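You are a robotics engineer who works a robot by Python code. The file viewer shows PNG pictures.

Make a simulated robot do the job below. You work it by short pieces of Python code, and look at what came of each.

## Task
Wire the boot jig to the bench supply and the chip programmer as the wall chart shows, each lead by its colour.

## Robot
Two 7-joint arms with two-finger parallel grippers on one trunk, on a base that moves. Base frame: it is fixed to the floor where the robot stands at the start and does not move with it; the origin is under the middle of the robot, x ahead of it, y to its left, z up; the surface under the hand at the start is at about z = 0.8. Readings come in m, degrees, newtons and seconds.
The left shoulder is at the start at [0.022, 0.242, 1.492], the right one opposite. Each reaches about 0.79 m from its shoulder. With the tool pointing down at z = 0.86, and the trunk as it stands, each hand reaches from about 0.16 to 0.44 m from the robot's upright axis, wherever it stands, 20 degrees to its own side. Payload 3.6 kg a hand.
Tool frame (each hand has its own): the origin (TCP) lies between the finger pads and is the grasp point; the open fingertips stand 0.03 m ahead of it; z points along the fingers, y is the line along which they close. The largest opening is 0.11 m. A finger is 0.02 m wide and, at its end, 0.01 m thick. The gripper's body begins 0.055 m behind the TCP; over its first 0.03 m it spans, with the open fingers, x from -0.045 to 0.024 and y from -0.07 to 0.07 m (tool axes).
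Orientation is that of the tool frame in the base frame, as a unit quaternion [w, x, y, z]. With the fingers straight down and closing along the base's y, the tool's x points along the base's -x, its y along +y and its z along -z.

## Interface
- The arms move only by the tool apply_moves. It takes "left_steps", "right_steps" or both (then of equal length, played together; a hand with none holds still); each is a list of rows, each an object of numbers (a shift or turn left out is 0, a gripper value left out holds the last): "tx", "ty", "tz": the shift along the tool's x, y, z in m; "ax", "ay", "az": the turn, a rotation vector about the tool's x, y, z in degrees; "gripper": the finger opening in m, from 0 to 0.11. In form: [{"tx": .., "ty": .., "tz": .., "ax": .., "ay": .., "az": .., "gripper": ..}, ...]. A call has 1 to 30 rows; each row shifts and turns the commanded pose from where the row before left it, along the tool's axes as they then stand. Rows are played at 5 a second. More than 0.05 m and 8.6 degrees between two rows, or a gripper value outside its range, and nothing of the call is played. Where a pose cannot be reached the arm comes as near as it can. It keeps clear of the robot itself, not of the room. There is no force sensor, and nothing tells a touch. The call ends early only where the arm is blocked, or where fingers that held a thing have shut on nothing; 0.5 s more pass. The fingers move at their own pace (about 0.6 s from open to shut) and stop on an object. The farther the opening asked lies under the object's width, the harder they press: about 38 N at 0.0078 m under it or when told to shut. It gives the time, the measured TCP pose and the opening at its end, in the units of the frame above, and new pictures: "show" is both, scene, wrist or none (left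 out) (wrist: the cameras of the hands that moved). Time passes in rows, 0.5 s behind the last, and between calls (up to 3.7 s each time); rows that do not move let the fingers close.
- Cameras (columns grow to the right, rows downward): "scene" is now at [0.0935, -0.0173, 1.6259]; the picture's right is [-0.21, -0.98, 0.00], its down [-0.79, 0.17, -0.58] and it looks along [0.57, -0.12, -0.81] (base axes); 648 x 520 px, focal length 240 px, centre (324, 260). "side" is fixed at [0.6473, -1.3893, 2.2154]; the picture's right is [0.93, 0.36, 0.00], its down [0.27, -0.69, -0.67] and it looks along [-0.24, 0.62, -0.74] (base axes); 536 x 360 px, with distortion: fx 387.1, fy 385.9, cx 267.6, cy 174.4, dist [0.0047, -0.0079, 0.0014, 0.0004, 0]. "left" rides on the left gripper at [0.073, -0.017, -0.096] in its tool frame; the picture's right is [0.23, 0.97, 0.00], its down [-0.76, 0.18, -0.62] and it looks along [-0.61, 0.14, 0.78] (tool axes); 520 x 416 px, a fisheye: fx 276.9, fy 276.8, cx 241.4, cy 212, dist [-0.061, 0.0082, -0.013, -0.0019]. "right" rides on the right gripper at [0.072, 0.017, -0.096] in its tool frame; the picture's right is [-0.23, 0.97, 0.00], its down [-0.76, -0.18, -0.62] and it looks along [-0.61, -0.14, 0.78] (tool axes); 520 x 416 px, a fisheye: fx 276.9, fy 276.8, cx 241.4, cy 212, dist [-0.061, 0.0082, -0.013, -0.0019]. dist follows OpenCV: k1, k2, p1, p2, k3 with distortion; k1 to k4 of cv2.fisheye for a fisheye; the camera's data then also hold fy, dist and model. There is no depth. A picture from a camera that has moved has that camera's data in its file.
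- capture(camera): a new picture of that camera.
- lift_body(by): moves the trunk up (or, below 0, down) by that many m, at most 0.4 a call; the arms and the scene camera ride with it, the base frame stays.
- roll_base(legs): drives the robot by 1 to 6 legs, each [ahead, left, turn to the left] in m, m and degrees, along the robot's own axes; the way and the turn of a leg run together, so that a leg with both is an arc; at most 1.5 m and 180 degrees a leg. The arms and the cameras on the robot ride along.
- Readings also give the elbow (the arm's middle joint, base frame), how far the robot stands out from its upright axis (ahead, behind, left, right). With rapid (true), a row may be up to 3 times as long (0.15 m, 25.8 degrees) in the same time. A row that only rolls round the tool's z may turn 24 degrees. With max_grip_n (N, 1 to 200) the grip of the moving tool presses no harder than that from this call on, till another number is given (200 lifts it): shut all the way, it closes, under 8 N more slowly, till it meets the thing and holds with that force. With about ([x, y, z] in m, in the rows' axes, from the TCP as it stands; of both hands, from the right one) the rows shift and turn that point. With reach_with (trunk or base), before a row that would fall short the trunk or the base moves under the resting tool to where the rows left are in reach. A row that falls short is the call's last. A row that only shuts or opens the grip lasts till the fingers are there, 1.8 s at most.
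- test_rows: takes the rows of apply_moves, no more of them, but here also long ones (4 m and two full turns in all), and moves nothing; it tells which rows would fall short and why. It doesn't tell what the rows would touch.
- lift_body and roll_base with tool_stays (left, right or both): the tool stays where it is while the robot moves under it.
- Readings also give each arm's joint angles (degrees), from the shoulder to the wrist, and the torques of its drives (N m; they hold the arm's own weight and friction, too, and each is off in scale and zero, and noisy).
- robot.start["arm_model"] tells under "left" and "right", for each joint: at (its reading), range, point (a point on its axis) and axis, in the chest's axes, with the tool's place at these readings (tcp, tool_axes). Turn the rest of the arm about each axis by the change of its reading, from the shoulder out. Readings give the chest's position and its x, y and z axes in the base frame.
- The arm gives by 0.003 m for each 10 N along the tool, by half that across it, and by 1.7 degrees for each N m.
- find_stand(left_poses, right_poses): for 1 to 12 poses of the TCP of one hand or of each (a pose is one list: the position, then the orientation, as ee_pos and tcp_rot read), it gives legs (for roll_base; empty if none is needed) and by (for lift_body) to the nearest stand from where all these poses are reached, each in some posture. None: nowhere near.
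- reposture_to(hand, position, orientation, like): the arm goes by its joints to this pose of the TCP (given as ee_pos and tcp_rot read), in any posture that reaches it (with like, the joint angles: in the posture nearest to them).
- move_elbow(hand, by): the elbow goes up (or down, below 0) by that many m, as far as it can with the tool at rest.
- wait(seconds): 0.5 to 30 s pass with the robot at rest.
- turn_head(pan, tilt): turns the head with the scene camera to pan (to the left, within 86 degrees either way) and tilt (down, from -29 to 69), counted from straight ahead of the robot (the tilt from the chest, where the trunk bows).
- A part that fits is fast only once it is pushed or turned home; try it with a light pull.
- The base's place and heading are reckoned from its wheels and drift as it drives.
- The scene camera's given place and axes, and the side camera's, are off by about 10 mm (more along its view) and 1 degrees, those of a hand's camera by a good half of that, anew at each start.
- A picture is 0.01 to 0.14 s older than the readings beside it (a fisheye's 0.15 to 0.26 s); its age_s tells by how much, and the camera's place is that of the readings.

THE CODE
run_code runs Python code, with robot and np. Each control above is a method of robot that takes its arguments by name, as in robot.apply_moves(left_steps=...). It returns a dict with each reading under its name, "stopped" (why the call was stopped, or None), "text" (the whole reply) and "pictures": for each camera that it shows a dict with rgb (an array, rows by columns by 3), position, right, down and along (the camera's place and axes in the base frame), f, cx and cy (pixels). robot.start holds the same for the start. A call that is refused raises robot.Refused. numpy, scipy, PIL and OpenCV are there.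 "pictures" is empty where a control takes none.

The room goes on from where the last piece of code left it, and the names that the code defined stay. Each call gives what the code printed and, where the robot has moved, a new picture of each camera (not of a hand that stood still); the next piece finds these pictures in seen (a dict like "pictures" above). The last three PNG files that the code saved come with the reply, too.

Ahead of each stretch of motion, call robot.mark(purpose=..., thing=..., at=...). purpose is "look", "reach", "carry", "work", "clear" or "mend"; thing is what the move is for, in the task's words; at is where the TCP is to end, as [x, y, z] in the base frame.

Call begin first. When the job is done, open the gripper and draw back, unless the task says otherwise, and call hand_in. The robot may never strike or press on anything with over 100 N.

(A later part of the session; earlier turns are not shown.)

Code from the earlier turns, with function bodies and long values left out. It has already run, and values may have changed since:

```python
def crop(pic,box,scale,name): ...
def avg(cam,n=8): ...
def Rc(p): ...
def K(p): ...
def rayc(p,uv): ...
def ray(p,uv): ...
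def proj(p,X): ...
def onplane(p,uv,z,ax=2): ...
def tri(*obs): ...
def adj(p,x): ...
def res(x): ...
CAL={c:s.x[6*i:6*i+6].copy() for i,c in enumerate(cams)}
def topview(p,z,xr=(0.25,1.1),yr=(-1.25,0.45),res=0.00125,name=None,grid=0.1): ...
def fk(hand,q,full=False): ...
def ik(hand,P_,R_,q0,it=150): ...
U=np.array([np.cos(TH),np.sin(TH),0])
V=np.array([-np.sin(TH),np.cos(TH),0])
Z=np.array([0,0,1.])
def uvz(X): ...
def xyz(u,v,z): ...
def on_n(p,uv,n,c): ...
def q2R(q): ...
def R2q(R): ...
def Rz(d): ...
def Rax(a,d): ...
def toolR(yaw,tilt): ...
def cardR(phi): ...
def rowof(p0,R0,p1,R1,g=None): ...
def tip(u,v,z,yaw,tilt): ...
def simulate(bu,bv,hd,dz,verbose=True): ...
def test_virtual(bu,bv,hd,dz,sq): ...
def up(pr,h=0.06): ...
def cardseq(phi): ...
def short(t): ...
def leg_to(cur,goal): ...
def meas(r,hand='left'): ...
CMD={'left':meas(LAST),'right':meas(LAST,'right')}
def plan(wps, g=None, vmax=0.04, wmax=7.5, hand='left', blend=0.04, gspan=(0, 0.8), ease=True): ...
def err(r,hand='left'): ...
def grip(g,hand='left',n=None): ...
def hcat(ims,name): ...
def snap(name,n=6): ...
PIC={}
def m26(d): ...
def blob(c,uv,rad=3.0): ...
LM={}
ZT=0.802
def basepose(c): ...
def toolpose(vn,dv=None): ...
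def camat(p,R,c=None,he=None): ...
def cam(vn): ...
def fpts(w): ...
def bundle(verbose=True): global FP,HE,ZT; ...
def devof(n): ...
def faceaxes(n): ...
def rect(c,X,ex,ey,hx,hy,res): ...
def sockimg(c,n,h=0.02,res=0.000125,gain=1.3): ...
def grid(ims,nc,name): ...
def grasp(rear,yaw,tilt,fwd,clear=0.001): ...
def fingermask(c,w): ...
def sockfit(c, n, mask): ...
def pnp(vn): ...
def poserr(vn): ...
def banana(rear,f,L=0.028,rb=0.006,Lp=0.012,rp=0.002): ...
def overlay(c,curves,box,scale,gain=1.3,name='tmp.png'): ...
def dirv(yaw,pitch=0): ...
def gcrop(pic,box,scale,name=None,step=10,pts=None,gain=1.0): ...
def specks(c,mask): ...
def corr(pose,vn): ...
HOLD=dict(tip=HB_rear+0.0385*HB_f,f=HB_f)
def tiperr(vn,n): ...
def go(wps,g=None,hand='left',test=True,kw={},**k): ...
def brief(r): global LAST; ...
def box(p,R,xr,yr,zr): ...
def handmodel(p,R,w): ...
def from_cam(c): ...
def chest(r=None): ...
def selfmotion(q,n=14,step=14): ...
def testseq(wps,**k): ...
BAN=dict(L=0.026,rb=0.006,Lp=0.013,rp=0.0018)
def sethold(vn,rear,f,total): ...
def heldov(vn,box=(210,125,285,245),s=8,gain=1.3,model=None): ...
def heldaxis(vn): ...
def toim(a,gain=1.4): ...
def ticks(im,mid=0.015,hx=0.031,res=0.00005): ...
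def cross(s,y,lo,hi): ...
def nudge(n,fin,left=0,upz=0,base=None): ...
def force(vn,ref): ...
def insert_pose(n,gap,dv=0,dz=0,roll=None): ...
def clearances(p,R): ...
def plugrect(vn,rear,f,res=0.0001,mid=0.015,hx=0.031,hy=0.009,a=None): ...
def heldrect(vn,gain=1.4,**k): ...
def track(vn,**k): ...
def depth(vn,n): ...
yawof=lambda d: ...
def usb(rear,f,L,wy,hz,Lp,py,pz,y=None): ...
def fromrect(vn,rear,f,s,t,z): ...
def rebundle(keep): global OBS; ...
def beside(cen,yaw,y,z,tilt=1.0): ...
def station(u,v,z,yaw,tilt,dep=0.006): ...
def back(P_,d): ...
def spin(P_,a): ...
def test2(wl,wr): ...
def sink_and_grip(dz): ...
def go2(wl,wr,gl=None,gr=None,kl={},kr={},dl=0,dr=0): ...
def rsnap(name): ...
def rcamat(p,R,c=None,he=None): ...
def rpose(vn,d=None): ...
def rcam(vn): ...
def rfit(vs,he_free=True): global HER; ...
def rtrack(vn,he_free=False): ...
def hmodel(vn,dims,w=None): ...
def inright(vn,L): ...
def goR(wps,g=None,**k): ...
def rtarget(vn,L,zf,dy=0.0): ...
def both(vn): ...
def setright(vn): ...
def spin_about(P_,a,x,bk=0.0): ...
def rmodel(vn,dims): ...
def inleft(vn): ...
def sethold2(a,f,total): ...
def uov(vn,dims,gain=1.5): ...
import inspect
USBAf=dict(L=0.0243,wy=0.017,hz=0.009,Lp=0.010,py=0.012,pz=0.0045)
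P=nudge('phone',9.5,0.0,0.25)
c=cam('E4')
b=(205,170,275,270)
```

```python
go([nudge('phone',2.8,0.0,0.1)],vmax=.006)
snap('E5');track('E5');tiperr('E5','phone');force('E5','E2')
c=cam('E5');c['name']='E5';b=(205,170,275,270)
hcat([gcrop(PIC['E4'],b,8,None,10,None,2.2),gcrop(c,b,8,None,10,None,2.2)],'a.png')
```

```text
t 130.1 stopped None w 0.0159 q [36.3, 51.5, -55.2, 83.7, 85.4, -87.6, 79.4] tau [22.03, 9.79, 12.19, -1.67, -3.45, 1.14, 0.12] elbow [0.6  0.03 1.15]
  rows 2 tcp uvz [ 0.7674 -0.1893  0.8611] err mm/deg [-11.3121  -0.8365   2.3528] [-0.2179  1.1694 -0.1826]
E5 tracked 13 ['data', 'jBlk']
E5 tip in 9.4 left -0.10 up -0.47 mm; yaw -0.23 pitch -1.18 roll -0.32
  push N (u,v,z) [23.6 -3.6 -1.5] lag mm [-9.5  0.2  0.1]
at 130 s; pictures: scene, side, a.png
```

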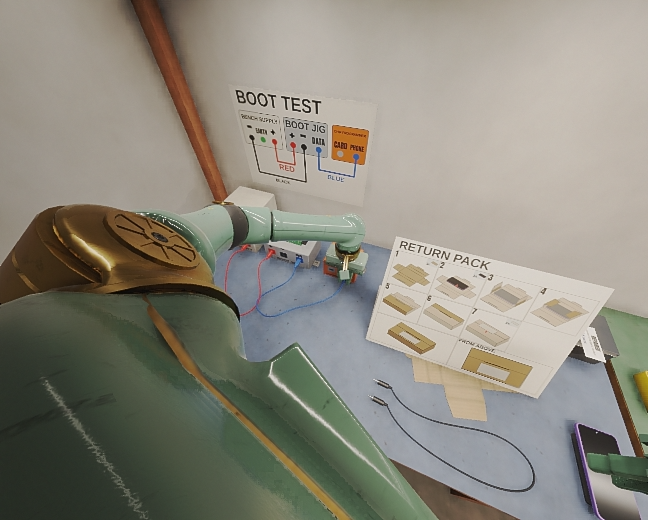

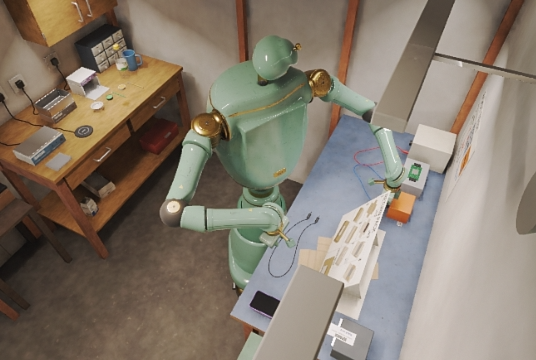

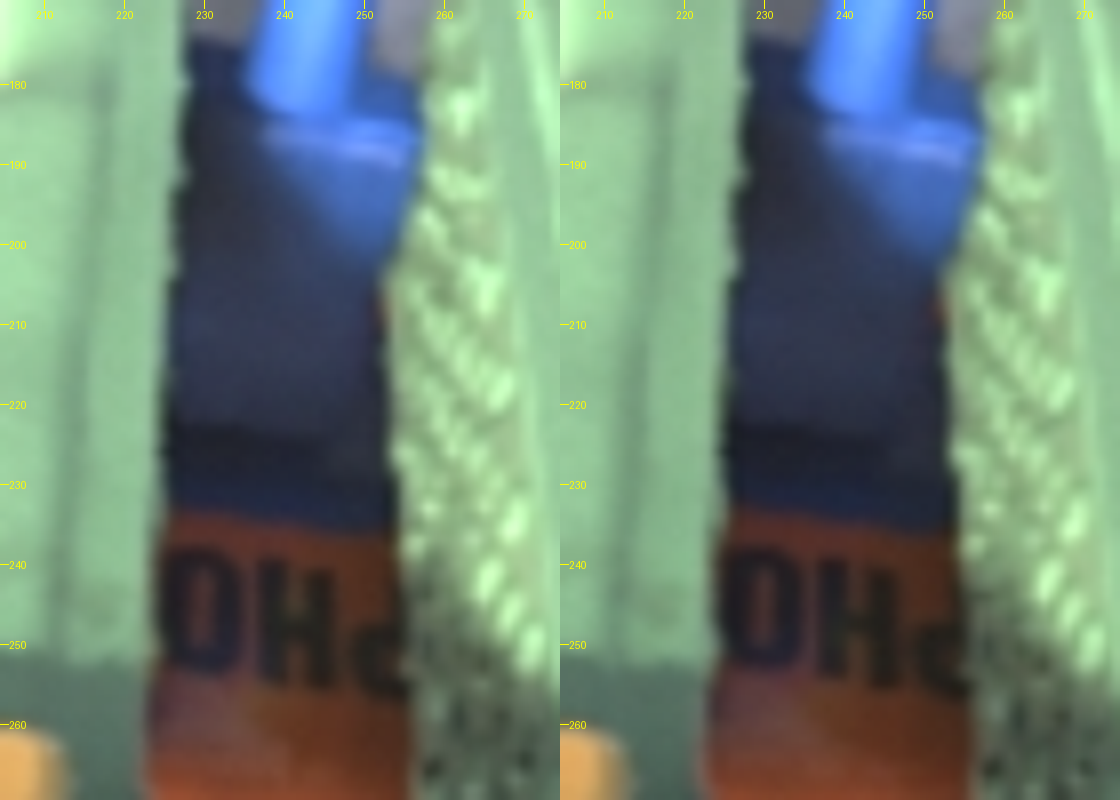

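```python
P=nudge('phone',-9.5-3.0,0.0,0.0)
robot.mark(purpose='work',thing='blue lead at programmer PHONE (light pull)',at=[float(x) for x in P[0]])
go([P],vmax=.008)
snap('E6');track('E6');tiperr('E6','phone');force('E6','E2')
c=cam('E6');c['name']='E6';b=(205,170,275,270)
hcat([gcrop(PIC['E4'],b,8,None,10,None,2.2),gcrop(c,b,8,None,10,None,2.2)],'a.png')
```

```text
t 131.0 stopped None w 0.0159 q [35.3, 52.5, -55.2, 86.3, 83.5, -86.7, 81.2] tau [11.11, 6.27, 4.81, 2.74, 0.67, 0.09, 0.13] elbow [0.6  0.03 1.15]
  rows 4 tcp uvz [ 0.7668 -0.1894  0.8606] err mm/deg [ 0.5839 -1.2803  1.8528] [-0.3053  0.1352 -0.0685]
E6 tracked 10 ['data', 'jBlk']
E6 tip in 9.3 left -0.04 up -0.17 mm; yaw -0.09 pitch -0.17 roll -0.29
  push N (u,v,z) [-2.7 -1.1  1.4] lag mm [ 2.5 -0.2 -0.2]
at 131 s; pictures: scene, right, side, a.png
```

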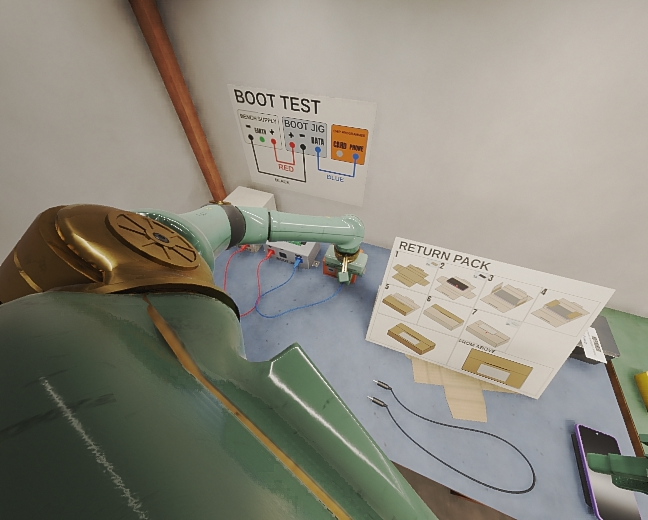

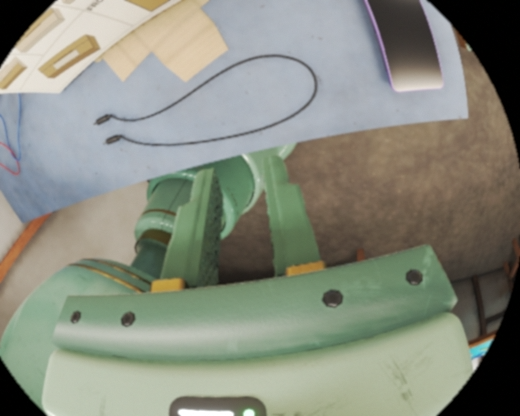

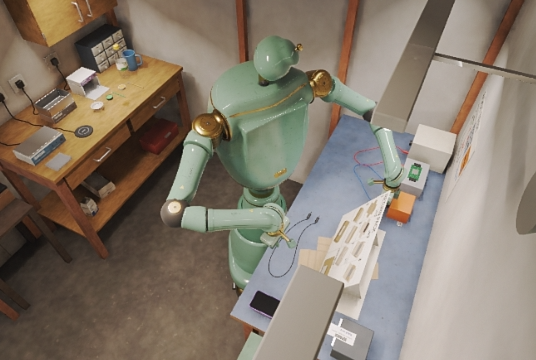

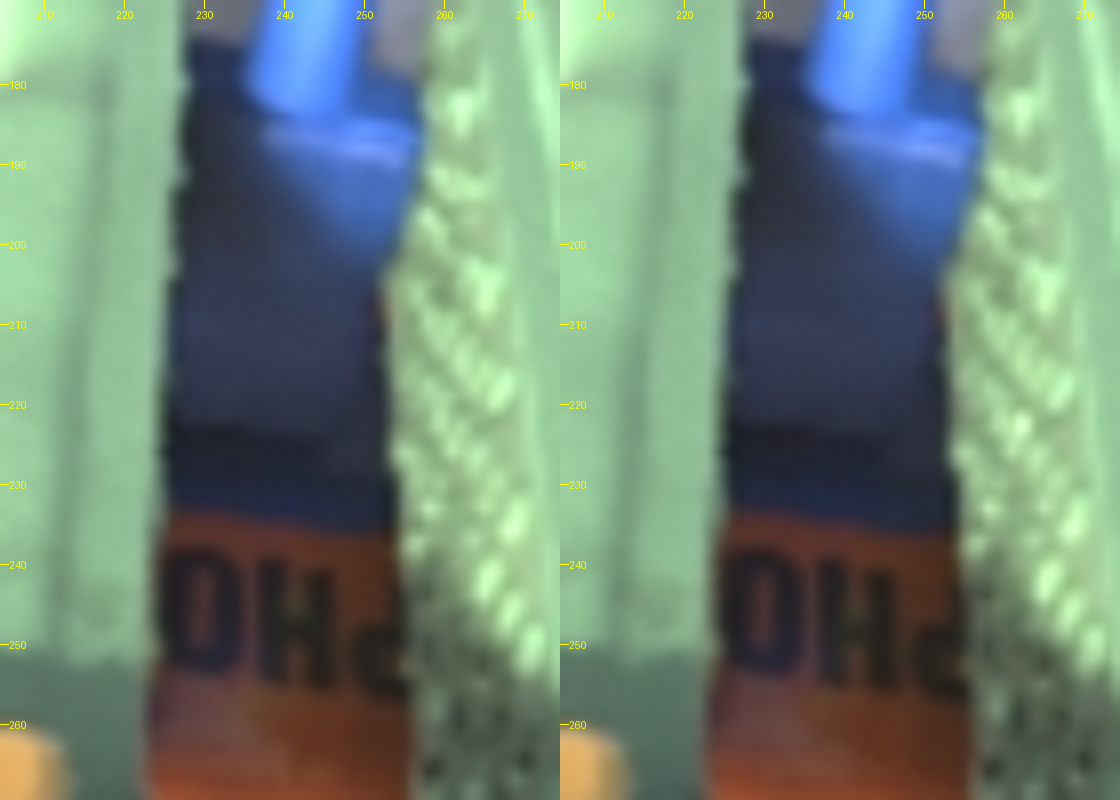

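```python
s=adj(avg('scene',8),CAL['scene']);rsnap('K0');c=rcam('K0')
k2=xyz(0.523,-0.367,ZT+0.006);k1=xyz(0.483,-0.363,ZT+0.006)
m=banana(k2-0.013*V,V,**BAN)+banana(k1-0.013*V,V,**BAN)
ims=[]
for cc,h in ((s,25),(c,25)):
    uv=proj(cc,(k1+k2)/2)[0];b=(int(uv[0]-h),int(uv[1]-h),int(uv[0]+h),int(uv[1]+h))
    ims+=[overlay(cc,m,b,11,1.3),gcrop(cc,b,11,None,10,None,1.3)]
grid(ims,2,'a.png');SK0=s;print(BAN)
```

```text
{'L': 0.026, 'rb': 0.006, 'Lp': 0.013, 'rp': 0.0018}
at 131 s; pictures: a.png
```

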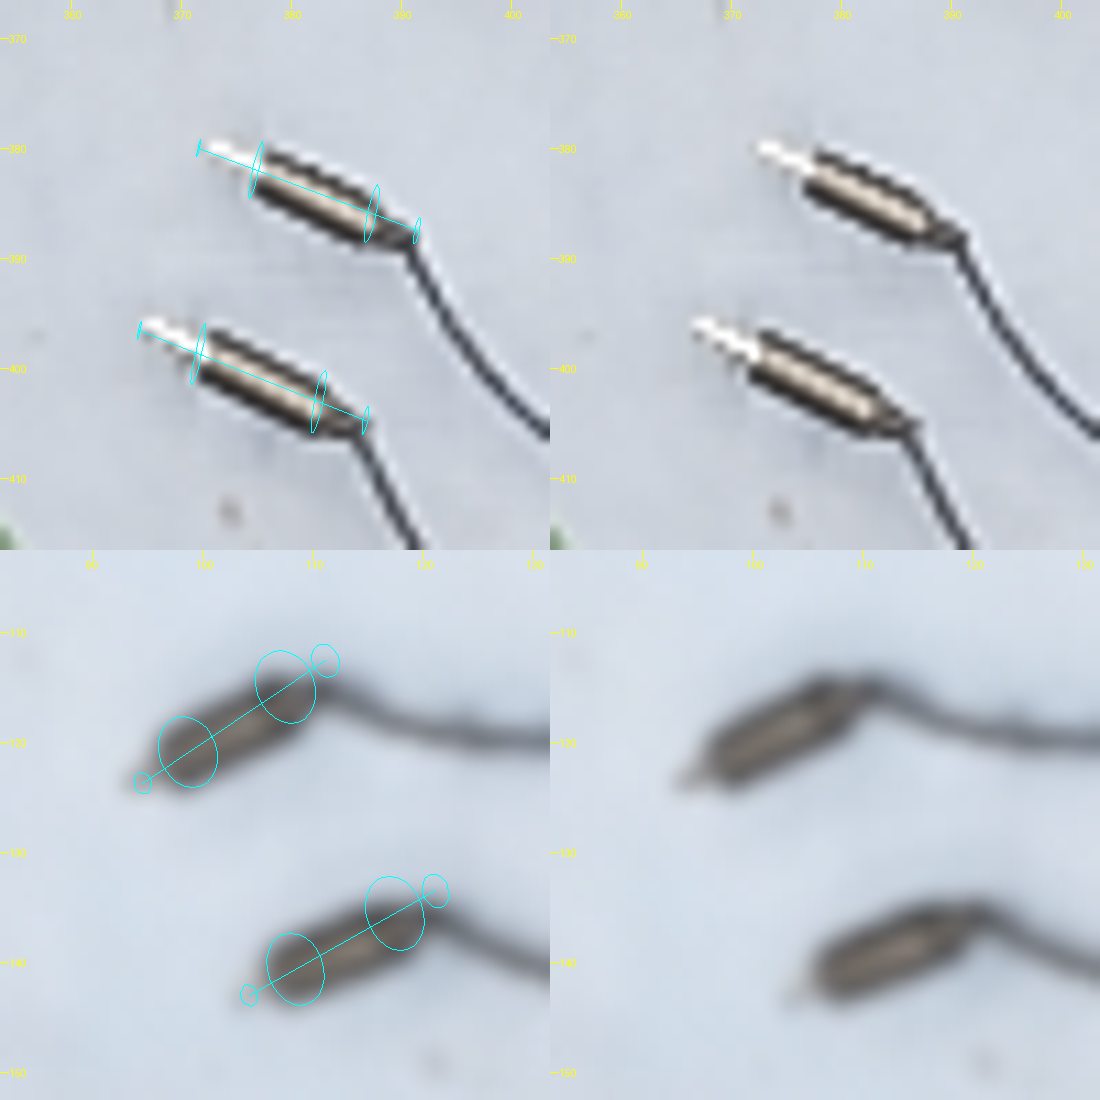

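```python
def graspfar(rear,yaw,tilt,fwd,clear=0.0):
    R=toolR(yaw-180,-tilt);t=rear+fwd*dirv(yaw);t[2]=ZT+clear+0.01*abs(np.sin(np.radians(tilt)));return t-0.03*R[:,2],R
yK=85.;rearK=xyz(0.5225,-0.3675,ZT+0.006)-0.013*dirv(yK)
gK=graspfar(rearK,yK,6.5,0.0085)
P0=nudge('phone',-8,0,28)
WK=[P0,(xyz(0.60,-0.25,0.90),toolR(-45,-3)),up(gK,0.045),up(gK,0.022)]
print(testseq(WK+[gK]))
for j in robot.start['arm_model']['left']['joints'] if 'joints' in robot.start['arm_model']['left'] else []: print(j['range'])
H0=dict(HOLD)
p,R=gK;ff=R.T@dirv(yK);HOLD.clear();HOLD.update(tip=R.T@(rearK-p)+0.039*ff,f=ff,total=0.039,y=np.array([0,-1.,0]))
IP=[insert_pose('sBlk',g) for g in (0.05,0.016,-0.022)]
print([np.round(uvz(w[0]),4) for w in IP],yawof(-IP[0][1][:,0]))
WC=[up(gK,0.05),(xyz(0.58,-0.20,0.89),toolR(-110,-6)),(xyz(0.64,0.05,0.89),toolR(-150,-6)),(xyz(0.68,0.24,0.875),toolR(-178,-6.5))]
print(testseq(WK+[gK]+WC+IP))
HOLD.clear();HOLD.update(H0)
print(LAST['text'])
```

```text
every row is in reach
[array([0.7165, 0.2734, 0.8644]), array([0.7505, 0.2727, 0.8644]), array([0.7885, 0.2719, 0.8644])] 178.8
row 10, 12 (row 10: joint 1 at its end; short by 0.021 m and 1.0 degrees; the last pose is in reach 
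time: 131.0
left_ee_pos: [0.7478, -0.2542, 0.8606]
left_tcp_rot: [0.005, 0.059, 0.998, -0.003]
left_width: 0.0159
left_joint angles: [35.3, 52.5, -55.2, 86.3, 83.5, -86.7, 81.2]
left_joint torques: [11.11, 6.27, 4.81, 2.74, 0.67, 0.09, 0.13]
left_elbow: [0.5976, -0.0239, 1.1474]
right_ee_pos: [0.4026, -0.6956, 1.0384]
right_tcp_rot: [-0.126, 0.983, -0.129, 0.017]
right_width: 0.0238
right_joint angles: [75.8, 52.5, -86.1, 113.6, -119.1, 90.1, 13.0]
right_joint torques: [14.08, 0.29, 6.87, 1.43, 0.04, 0.01, 0.29]
right_elbow: [0.1211, -0.8414, 1.2543]
left joints allow a turn about the tool's z of: [250.0, -90.0]
trunk travel left (down, up): [-0.429, 0.334]
robot x, y, heading: [0.186, -0.3169, -35.3]
stands out: [0.5, 0.315, 0.55, 0.536]
chest position: [0.2086, -0.3293, 1.3156]
chest axes: [[0.8192, -0.5706, -0.0574], [0.5715, 0.8206, -0.0005], [0.0474, -0.0324, 0.9983]]
head pan, tilt: [50.1, 49.9]
at 131 s; pictures: scene, side
```

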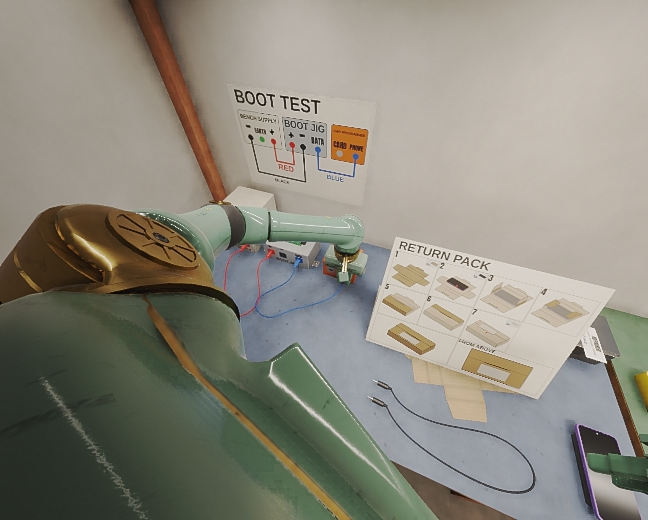

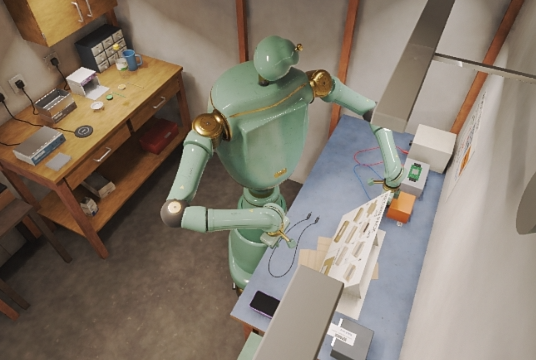

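```python
print('card edge',[np.round(uvz(x),3) for x in onplane(cam('E6'),np.array([[83,183],[80,60]]),ZT+0.003)])
robot.mark(purpose='clear',thing='blue lead at programmer PHONE',at=[float(x) for x in P0[0]])
grip(0.028)
snap('E7');track('E7')
WK=[P0,(xyz(0.60,-0.215,0.90),toolR(-42,-3)),up(gK,0.05),up(gK,0.022)]
robot.mark(purpose='reach',thing='black lead, first plug',at=[float(x) for x in gK[0]])
go(WK,g=0.025,vmax=.025,blend=.02,gspan=(0.4,0.8))
snap('K1');track('K1')
c=cam('K1');uv=proj(c,rearK+0.015*dirv(yK))[0]
b=(int(uv[0]-45),int(uv[1]-55),int(uv[0]+45),int(uv[1]+55))
hcat([overlay(c,banana(rearK,dirv(yK),**BAN),b,7,1.4),gcrop(c,b,7,None,10,None,1.4)],'a.png')
ticks(toim(plugrect('K1',rearK,dirv(yK),res=0.00005),1.5)).save('b.png')
```

```text
card edge [array([ 0.81 , -0.302,  0.802]), array([ 0.717, -0.299,  0.802])]
t 131.7 stopped None w 0.0278 q [35.1, 52.7, -55.2, 86.7, 83.4, -86.6, 81.4] tau [11.32, 7.14, 4.95, 1.29, 0.24, -0.1, 0.16] elbow [0.6  0.03 1.15]
  err [-2.0664 -0.805   2.7528] [-0.3053  0.1352 -0.0685]
E7 tracked 11 ['data', 'jBlk']
t 135.7 stopped None w 0.0248 q [39.3, 23.8, -79.7, 103.7, 79.0, -115.5, 49.6] tau [10.37, -0.49, 4.05, 3.43, 0.12, -0.08, 0.21] elbow [ 0.58 -0.12  1.08]
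  rows 18 tcp uvz [ 0.5176 -0.3745  0.857 ] err mm/deg [-4.2351  0.9073  4.6137] [-0.3152 -0.0911  0.0628]
K1 nothing tracked
at 136 s; pictures: scene, left, side, a.png, b.png
```

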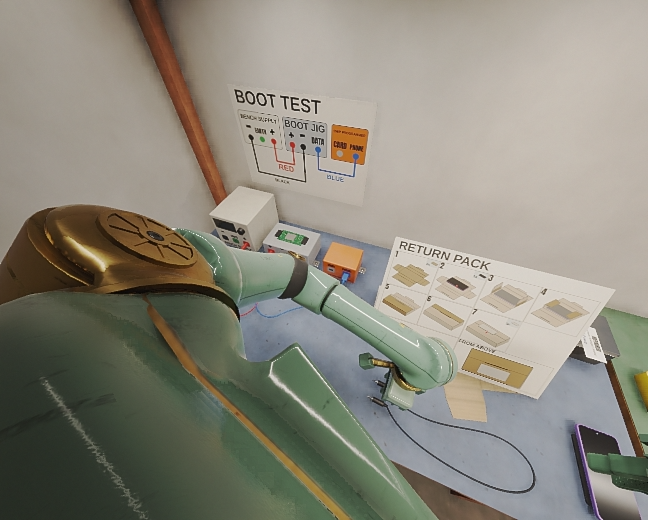

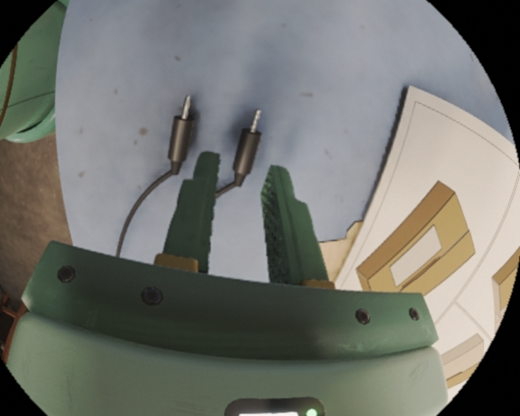

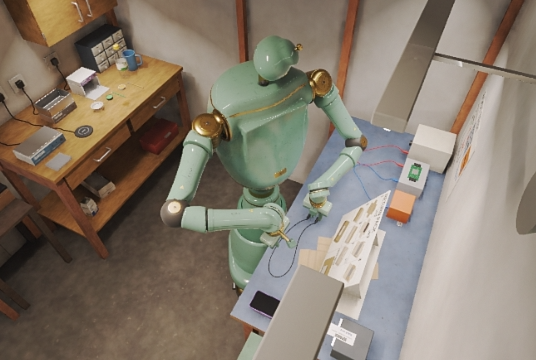

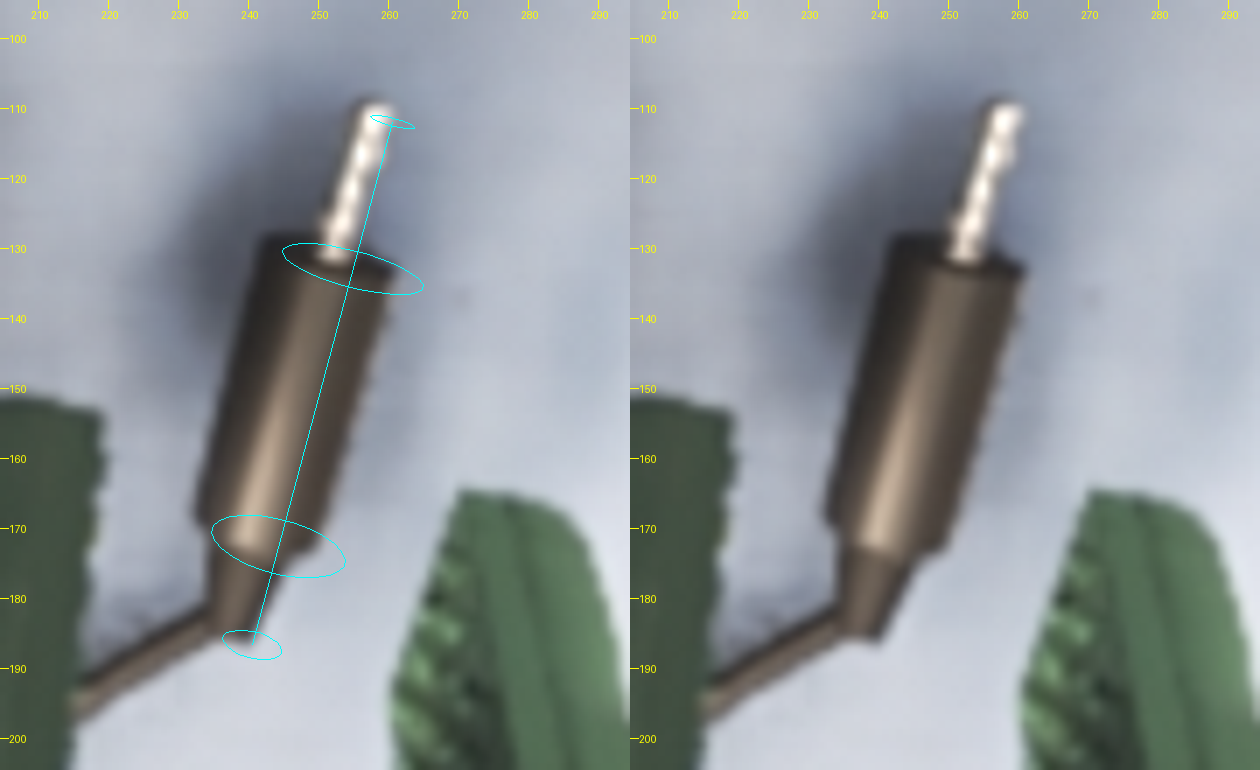

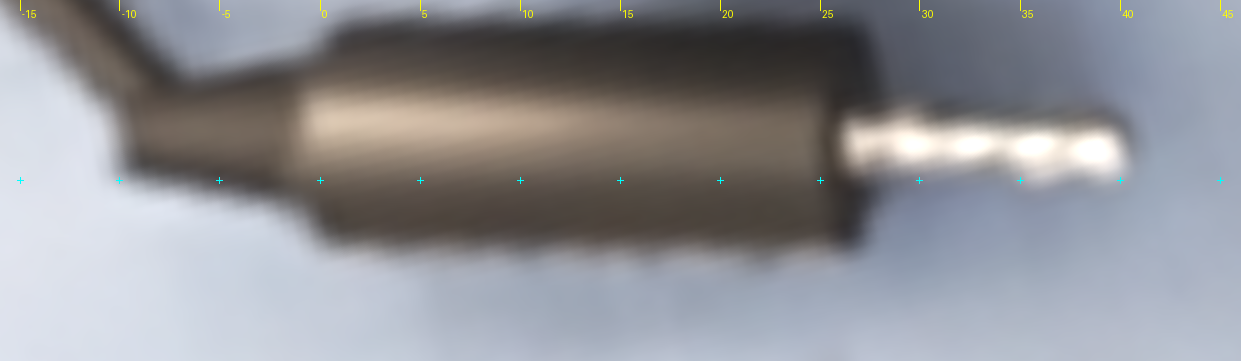

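```python
aK=np.cross(Z,dirv(yK));rearK=rearK+0.0022*aK+0.0008*dirv(yK);yK-=0.7
gK=graspfar(rearK,yK,6.3,0.0082)
print(poserr('K1'))
P=up(corr(gK,'K1'),-0.0004)
robot.mark(purpose='reach',thing='black lead, first plug',at=[float(x) for x in gK[0]])
go([P],vmax=.012)
snap('atK');track('atK')
p,R=toolpose('atK');print('tip height mm',(p+0.03*R[:,2]-ZT)[2]*1e3,'tip centre along plug',(p+0.03*R[:,2]-rearK)@dirv(yK)*1e3,'rear in tool',R.T@(rearK-p)*1e3)
force('atK','K1')
c=cam('atK');uv=proj(c,rearK+0.015*dirv(yK))[0]
b=(int(uv[0]-45),int(uv[1]-60),int(uv[0]+45),int(uv[1]+55))
hcat([overlay(c,banana(rearK,dirv(yK),**BAN),b,7,1.4),gcrop(c,b,7,None,10,None,1.4)],'a.png')
ticks(toim(plugrect('atK',rearK,dirv(yK),res=0.00005),1.5)).save('b.png')
```

```text
(array([-0.0049,  0.0004,  0.0041]), array([-0.0048, -0.0018,  0.0009]))
t 137.0 stopped None w 0.0246 q [37.6, 22.8, -80.0, 98.6, 74.3, -110.3, 43.4] tau [9.12, -0.77, 3.07, 2.06, 0.04, -0.04, 0.15] elbow [ 0.57 -0.12  1.07]
  rows 5 tcp uvz [ 0.5214 -0.3744  0.8313] err mm/deg [-3.2771  0.079   5.4415] [-0.2169 -0.175  -0.2382]
atK nothing tracked
tip height mm 1.6980781990206806 tip centre along plug 7.443100734606649 rear in tool [-6.9285 -0.2026 24.9086]
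  push N (u,v,z) [ 0.2 -0.5 -5.8] lag mm [ 0.1 -0.8  1. ]
at 137 s; pictures: scene, left, side, a.png, b.png
```

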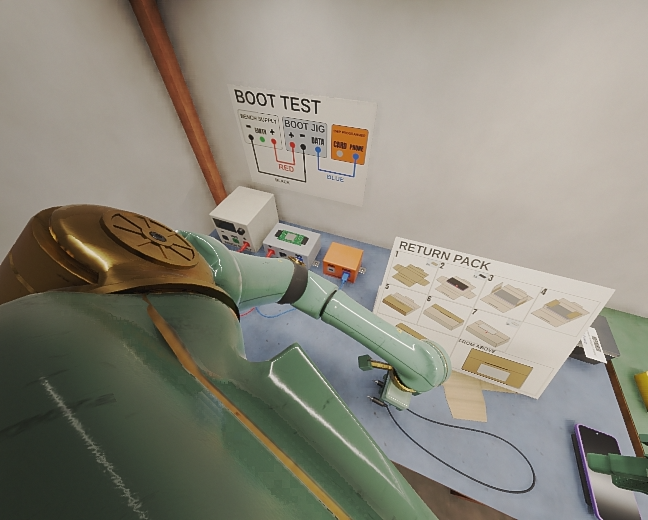

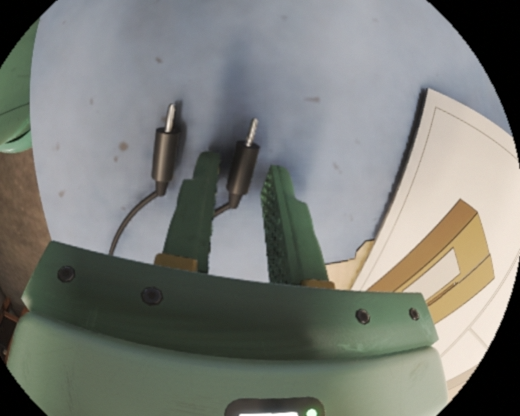

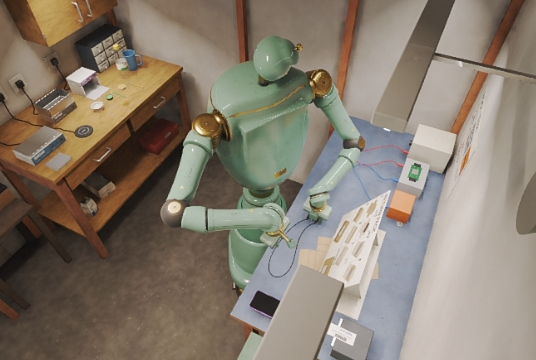

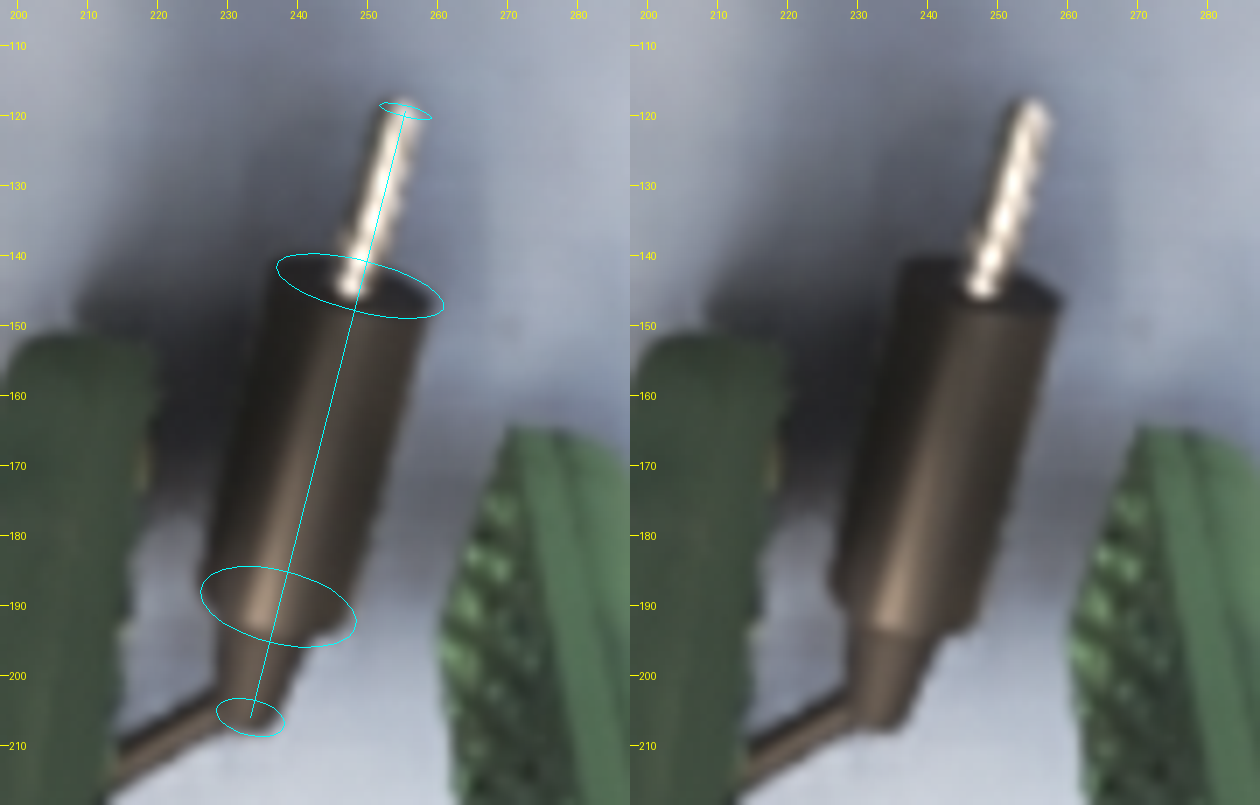

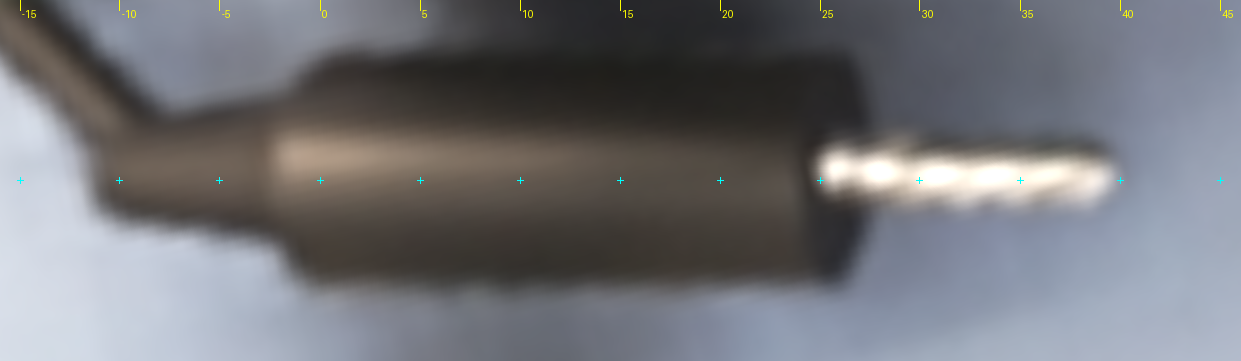

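```python
grip(0)
snap('gripK');track('gripK')
sethold('gripK',rearK,dirv(yK),0.039);HOLD['y']=np.array([0,-1.,0]);print(HOLD)
hcat([heldov('gripK',box=(210,105,285,215),s=8),gcrop(PIC['gripK'],(210,105,285,215),8,None,10,None,1.3)],'a.png')
heldrect('gripK').save('b.png')
IP=[insert_pose('sBlk',g) for g in (0.05,0.016,-0.022)]
WC=[up(CMD['left'],0.05),(xyz(0.58,-0.20,0.89),toolR(-110,-6)),(xyz(0.64,0.05,0.89),toolR(-150,-6)),(xyz(0.68,0.24,0.875),toolR(-178,-6.5))]
print(testseq(WC));print(testseq(WC+IP))
```

```text
t 137.5 stopped None w 0.0107 q [37.6, 22.8, -79.9, 98.6, 74.4, -110.1, 43.1] tau [9.85, -0.06, 3.39, 2.09, -0.18, -0.23, 0.21] elbow [ 0.57 -0.12  1.07]
  err [-2.9611 -0.0946  5.4415] [-0.2973 -0.0843 -0.3949]
gripK nothing tracked
in hand before centring [-0.0065 -0.001   0.0249] [ 0.9941 -0.0075  0.1084]
{'tip': array([0.0322, 0.    , 0.0291]), 'f': array([0.9941, 0.    , 0.1084]), 'total': 0.039, 'y': array([ 0., -1.,  0.])}
every row is in reach
row 5, 7 (row 5: joint 1 at its end; short by 0.019 m and 1.0 degrees; the last pose is in reach wit
at 138 s; pictures: scene, left, side, a.png, b.png
```

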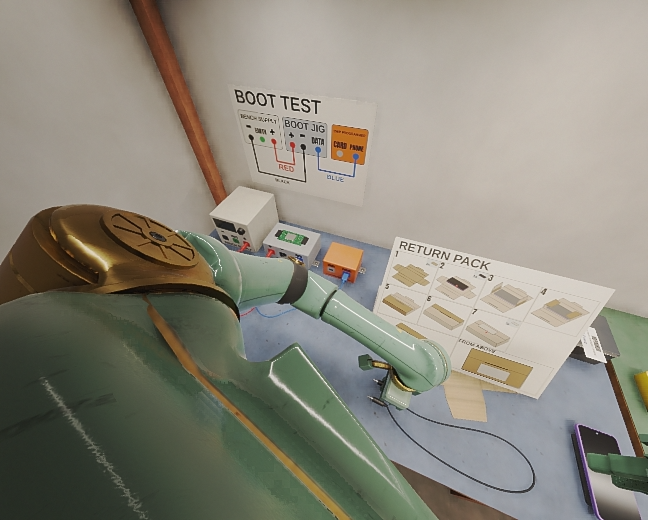

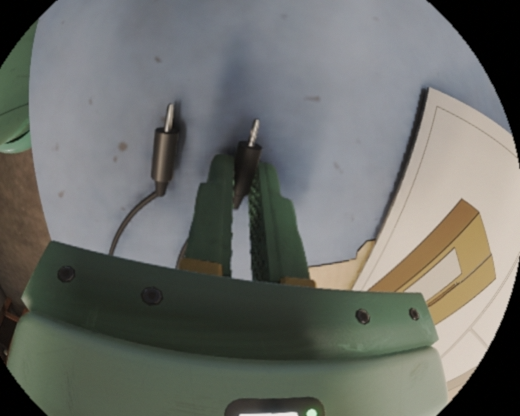

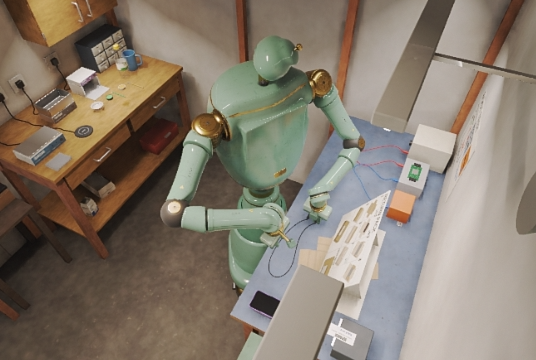

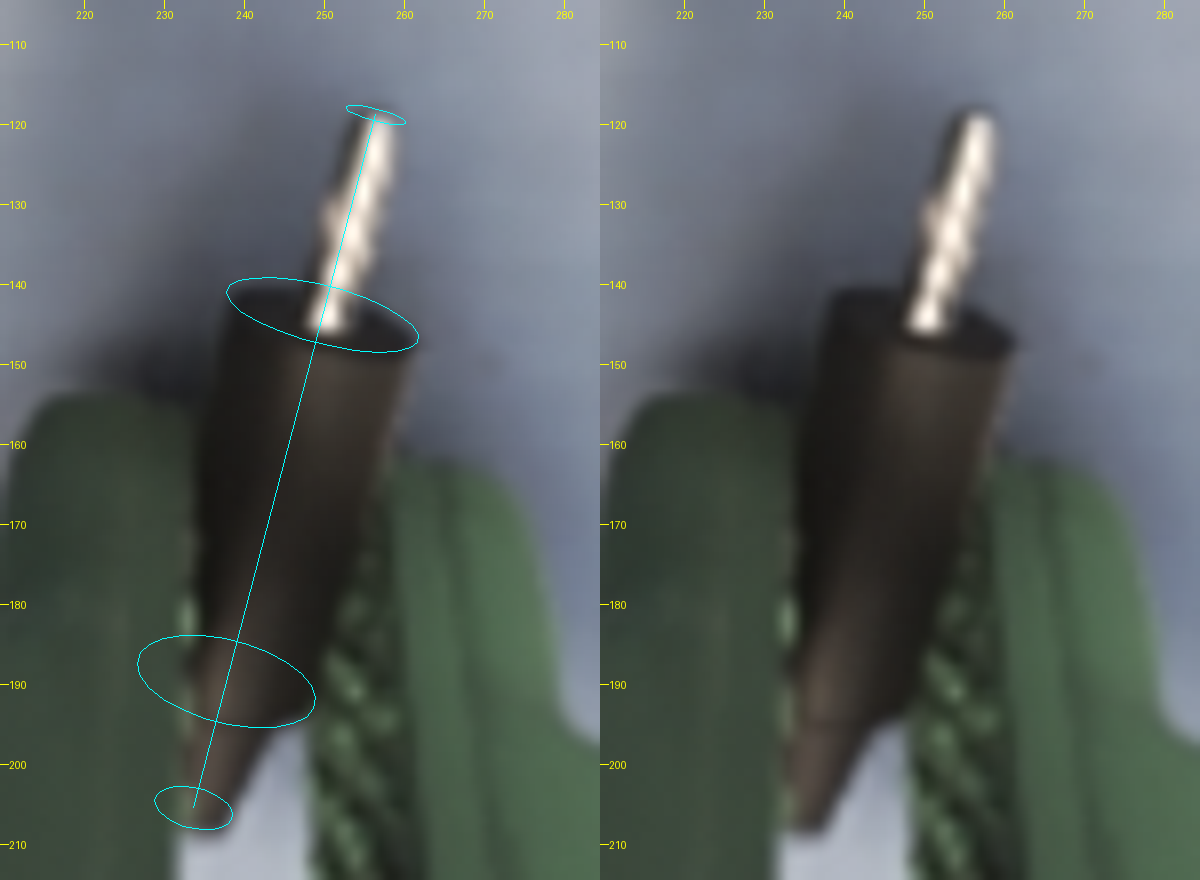

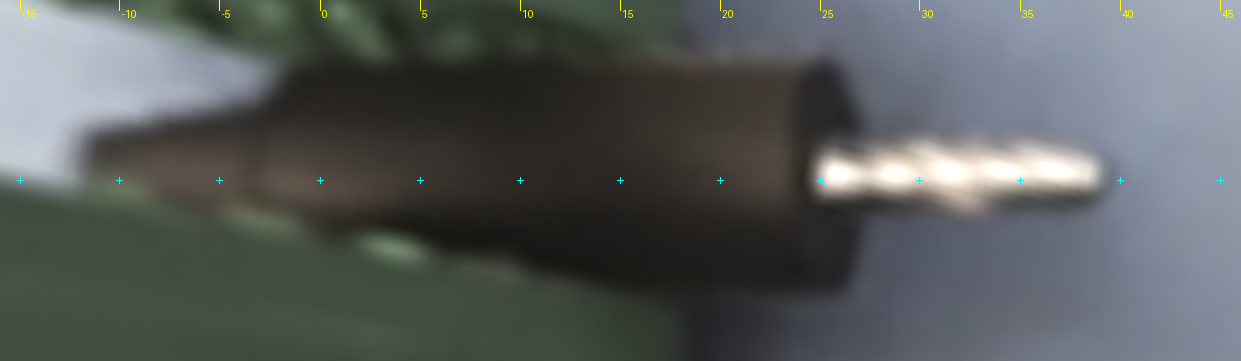

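```python
for dz in (0.045,0.06,0.075,0.09):
    IP=[up(insert_pose('sBlk',g),dz) for g in (0.05,0.016,-0.022)]
    WC=[up(CMD['left'],0.05),(xyz(0.58,-0.20,0.90),toolR(-110,-6)),(xyz(0.65,0.05,0.87+dz),toolR(-150,-6))]
    p,R=CMD['left'];rows=[]
    for P1,R1 in WC+IP:rows.append(rowof(p,R,P1,R1));p,R=P1,R1
    print(dz,robot.test_rows(left_steps=rows)['text'][:500])
    rows,path=plan(WC+IP,vmax=.04)
    print(len(rows),robot.test_rows(left_steps=rows)['text'][:500])
T=np.array([uvz(X) for n,X in LM.items() if n.startswith('t_')]);print(np.round(T[T[:,1]>0.05][:,:2],3).tolist())
```

```text
0.045 left hand would fall short: row 5 (row 5: joint 1 at its end (1 is at the shoulder); short by 0.006 m and 0.0 degrees; another posture of the arm reaches the last pose; with reach_with the robot looks for a place from which the rows are in reach)
22 left hand would fall short: row 20, 21, 22 (row 20: joint 7 at its end (1 is at the shoulder); short by 0.025 m and 1.0 degrees; another posture of the arm reaches the last pose; with reach_with the robot looks for a place from which the rows are in reach)
0.06 left hand would fall short: row 5, 6 (row 5: joint 7 at its end (1 is at the shoulder); short by 0.034 m and 0.0 degrees; another posture of the arm reaches the last pose; with reach_with the robot looks for a place from which the rows are in reach)
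22 left hand would fall short: row 21, 22 (row 21: joint 1 at its end (1 is at the shoulder); short by 0.009 m and 0.0 degrees; another posture of the arm reaches the last pose; with reach_with the robot looks for a place from which the rows are in reach)
0.075 left hand would fall short: row 6 (row 6: joint 1 at its end (1 is at the shoulder); short by 0.009 m and 0.0 degrees; another posture of the arm reaches the last pose; with reach_with the robot looks for a place from which the rows are in reach)
22 left hand would fall short: row 22 (row 22: joint 1 at its end (1 is at the shoulder); short by 0.011 m and 0.0 degrees; another posture of the arm reaches the last pose; with reach_with the robot looks for a place from which the rows are in reach)
0.09 every row is in reach
22 every row is in reach
[[0.619, 0.143], [0.669, 0.115], [0.641, 0.187], [0.67, 0.304], [0.639, 0.219], [0.564, 0.286], [0.763, 0.081], [0.707, 0.237], [0.604, 0.21], [0.686, 0.164], [0.527, 0.267], [0.496, 0.29], [0.763, 0.188], [0.449, 0.306], [0.689, 0.242], [0.429, 0.327], [0.582, 0.337], [0.502, 0.263], [0.512, 0.207], [0.623, 0.238], [0.733, 0.273], [0.659, 0.3], [0.537, 0.273], [0.585, 0.242], [0.703, 0.063], [0.704, 0.085], [0.776, 0.141], [0.763, 0.203], [0.782, 0.134], [0.738, 0.097], [0.7, 0.067], [0.42, 0.353], [0.667, 0.252], [0.677, 0.203], [0.716, 0.199], [0.745, 0.204], [0.754, 0.188], [0.762, 0.073], [0.736, 0.113], [0.791, 0.159], [0.748, 0.198], [0.802, 0.112], [0.798, 0.105], [0.776, 0.193], [0.701, 0.09], [0.709, 0.093], [0.685, 0.195], [0.758, 0.09], [0.686, 0.081], [0.696, 0.086], [0.694, 0.196], [0.704, 0.197]]
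at 138 s; pictures: scene, side
```

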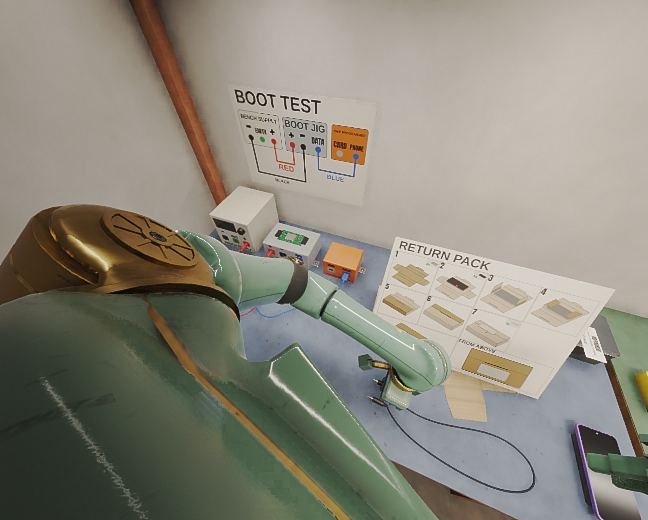

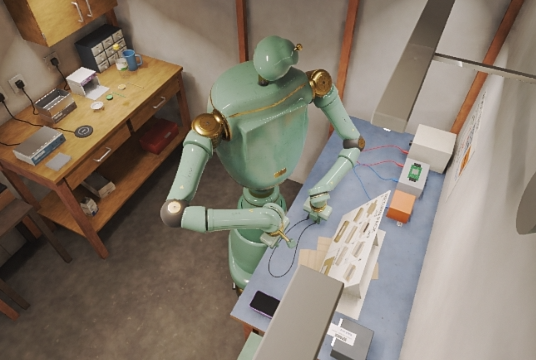

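```python
am=robot.start['arm_model']['left'];print(am if len(str(am))<2000 else str(am)[:2000])
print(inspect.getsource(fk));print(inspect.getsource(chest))
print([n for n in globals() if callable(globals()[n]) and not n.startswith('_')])
for vn in PIC: 
    if vn in('parked','st1','st3','preB','B2','B9','A2','A2b','A9','C1','D1'): print(vn,PIC[vn]['r']['chest position'],PIC[vn]['r']['chest axes'][2],PIC[vn]['r']['left_joint angles'])
sd=adj(avg('side',4),CAL['side'])
B0=xyz(0.212,-0.30,0);t=np.linspace(0,2*np.pi,37)[:,None]
cur=[B0+z*Z+0.15*(np.cos(t)*U+np.sin(t)*V) for z in (0.8,0.9,1.0)]+[np.array([xyz(0.394,v,ZT) for v in (-0.8,0.4)])]
overlay(sd,cur,(200,100,340,260),6,1.2,'a.png')
```

```text
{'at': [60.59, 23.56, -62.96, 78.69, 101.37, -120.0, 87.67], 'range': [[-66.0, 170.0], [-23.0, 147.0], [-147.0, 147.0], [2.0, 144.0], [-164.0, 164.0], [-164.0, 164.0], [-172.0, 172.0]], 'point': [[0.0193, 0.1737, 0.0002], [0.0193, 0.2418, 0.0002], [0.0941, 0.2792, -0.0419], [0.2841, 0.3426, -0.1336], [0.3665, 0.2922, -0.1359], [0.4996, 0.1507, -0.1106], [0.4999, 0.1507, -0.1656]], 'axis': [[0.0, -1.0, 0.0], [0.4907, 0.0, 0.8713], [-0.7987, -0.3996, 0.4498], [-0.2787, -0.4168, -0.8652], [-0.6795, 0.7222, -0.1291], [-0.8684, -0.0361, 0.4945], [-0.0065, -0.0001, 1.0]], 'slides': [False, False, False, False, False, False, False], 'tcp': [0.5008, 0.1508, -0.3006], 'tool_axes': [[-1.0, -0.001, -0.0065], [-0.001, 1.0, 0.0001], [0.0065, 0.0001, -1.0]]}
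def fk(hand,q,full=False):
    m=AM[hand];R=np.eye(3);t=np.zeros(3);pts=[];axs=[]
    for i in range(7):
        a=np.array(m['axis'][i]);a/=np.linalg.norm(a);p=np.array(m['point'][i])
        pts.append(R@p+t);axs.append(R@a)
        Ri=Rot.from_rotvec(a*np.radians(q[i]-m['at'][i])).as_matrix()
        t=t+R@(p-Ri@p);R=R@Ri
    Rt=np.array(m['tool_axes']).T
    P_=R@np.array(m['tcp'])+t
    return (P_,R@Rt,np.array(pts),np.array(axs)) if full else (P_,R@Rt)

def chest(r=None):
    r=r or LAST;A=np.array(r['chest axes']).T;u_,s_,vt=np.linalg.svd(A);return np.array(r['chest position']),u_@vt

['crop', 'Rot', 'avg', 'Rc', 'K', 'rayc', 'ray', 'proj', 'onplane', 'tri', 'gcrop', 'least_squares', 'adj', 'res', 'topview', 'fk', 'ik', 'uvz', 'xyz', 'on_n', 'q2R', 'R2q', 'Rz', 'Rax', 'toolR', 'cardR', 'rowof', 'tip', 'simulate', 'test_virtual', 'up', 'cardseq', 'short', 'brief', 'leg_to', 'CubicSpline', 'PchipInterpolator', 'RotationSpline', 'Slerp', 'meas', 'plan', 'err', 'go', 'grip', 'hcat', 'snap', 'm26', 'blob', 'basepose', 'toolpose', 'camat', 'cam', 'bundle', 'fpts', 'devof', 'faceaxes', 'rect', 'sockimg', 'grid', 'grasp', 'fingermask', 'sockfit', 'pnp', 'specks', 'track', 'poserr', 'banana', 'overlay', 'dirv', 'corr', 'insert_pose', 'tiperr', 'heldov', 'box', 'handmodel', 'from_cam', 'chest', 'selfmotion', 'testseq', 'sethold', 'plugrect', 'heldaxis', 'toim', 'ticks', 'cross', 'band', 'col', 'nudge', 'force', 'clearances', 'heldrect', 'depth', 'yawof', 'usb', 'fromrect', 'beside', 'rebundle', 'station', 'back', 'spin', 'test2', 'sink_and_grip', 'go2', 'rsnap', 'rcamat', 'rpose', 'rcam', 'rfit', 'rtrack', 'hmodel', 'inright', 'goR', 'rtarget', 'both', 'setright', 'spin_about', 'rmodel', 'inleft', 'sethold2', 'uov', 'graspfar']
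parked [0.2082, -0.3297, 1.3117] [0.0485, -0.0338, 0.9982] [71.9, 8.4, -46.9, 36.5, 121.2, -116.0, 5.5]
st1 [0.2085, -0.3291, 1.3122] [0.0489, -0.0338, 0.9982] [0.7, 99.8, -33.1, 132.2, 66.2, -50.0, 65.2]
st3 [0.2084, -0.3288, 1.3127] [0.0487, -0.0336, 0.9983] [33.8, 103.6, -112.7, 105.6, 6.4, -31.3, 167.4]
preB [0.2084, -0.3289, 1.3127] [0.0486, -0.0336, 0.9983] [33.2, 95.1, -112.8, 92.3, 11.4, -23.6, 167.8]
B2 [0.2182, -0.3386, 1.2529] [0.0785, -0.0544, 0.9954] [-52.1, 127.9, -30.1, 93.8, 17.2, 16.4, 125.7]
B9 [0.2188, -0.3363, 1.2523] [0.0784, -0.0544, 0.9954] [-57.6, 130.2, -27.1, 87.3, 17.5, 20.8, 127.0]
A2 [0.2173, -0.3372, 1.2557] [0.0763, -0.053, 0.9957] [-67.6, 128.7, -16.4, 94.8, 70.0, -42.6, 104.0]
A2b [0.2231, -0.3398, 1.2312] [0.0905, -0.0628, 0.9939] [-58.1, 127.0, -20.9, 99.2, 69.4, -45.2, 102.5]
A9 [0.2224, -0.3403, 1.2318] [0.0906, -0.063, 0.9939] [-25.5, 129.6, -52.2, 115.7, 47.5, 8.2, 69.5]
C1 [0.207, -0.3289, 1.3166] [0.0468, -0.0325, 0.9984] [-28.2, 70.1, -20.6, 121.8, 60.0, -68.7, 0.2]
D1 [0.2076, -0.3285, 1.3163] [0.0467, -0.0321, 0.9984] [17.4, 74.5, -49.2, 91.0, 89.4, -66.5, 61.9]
at 138 s; pictures: a.png
```

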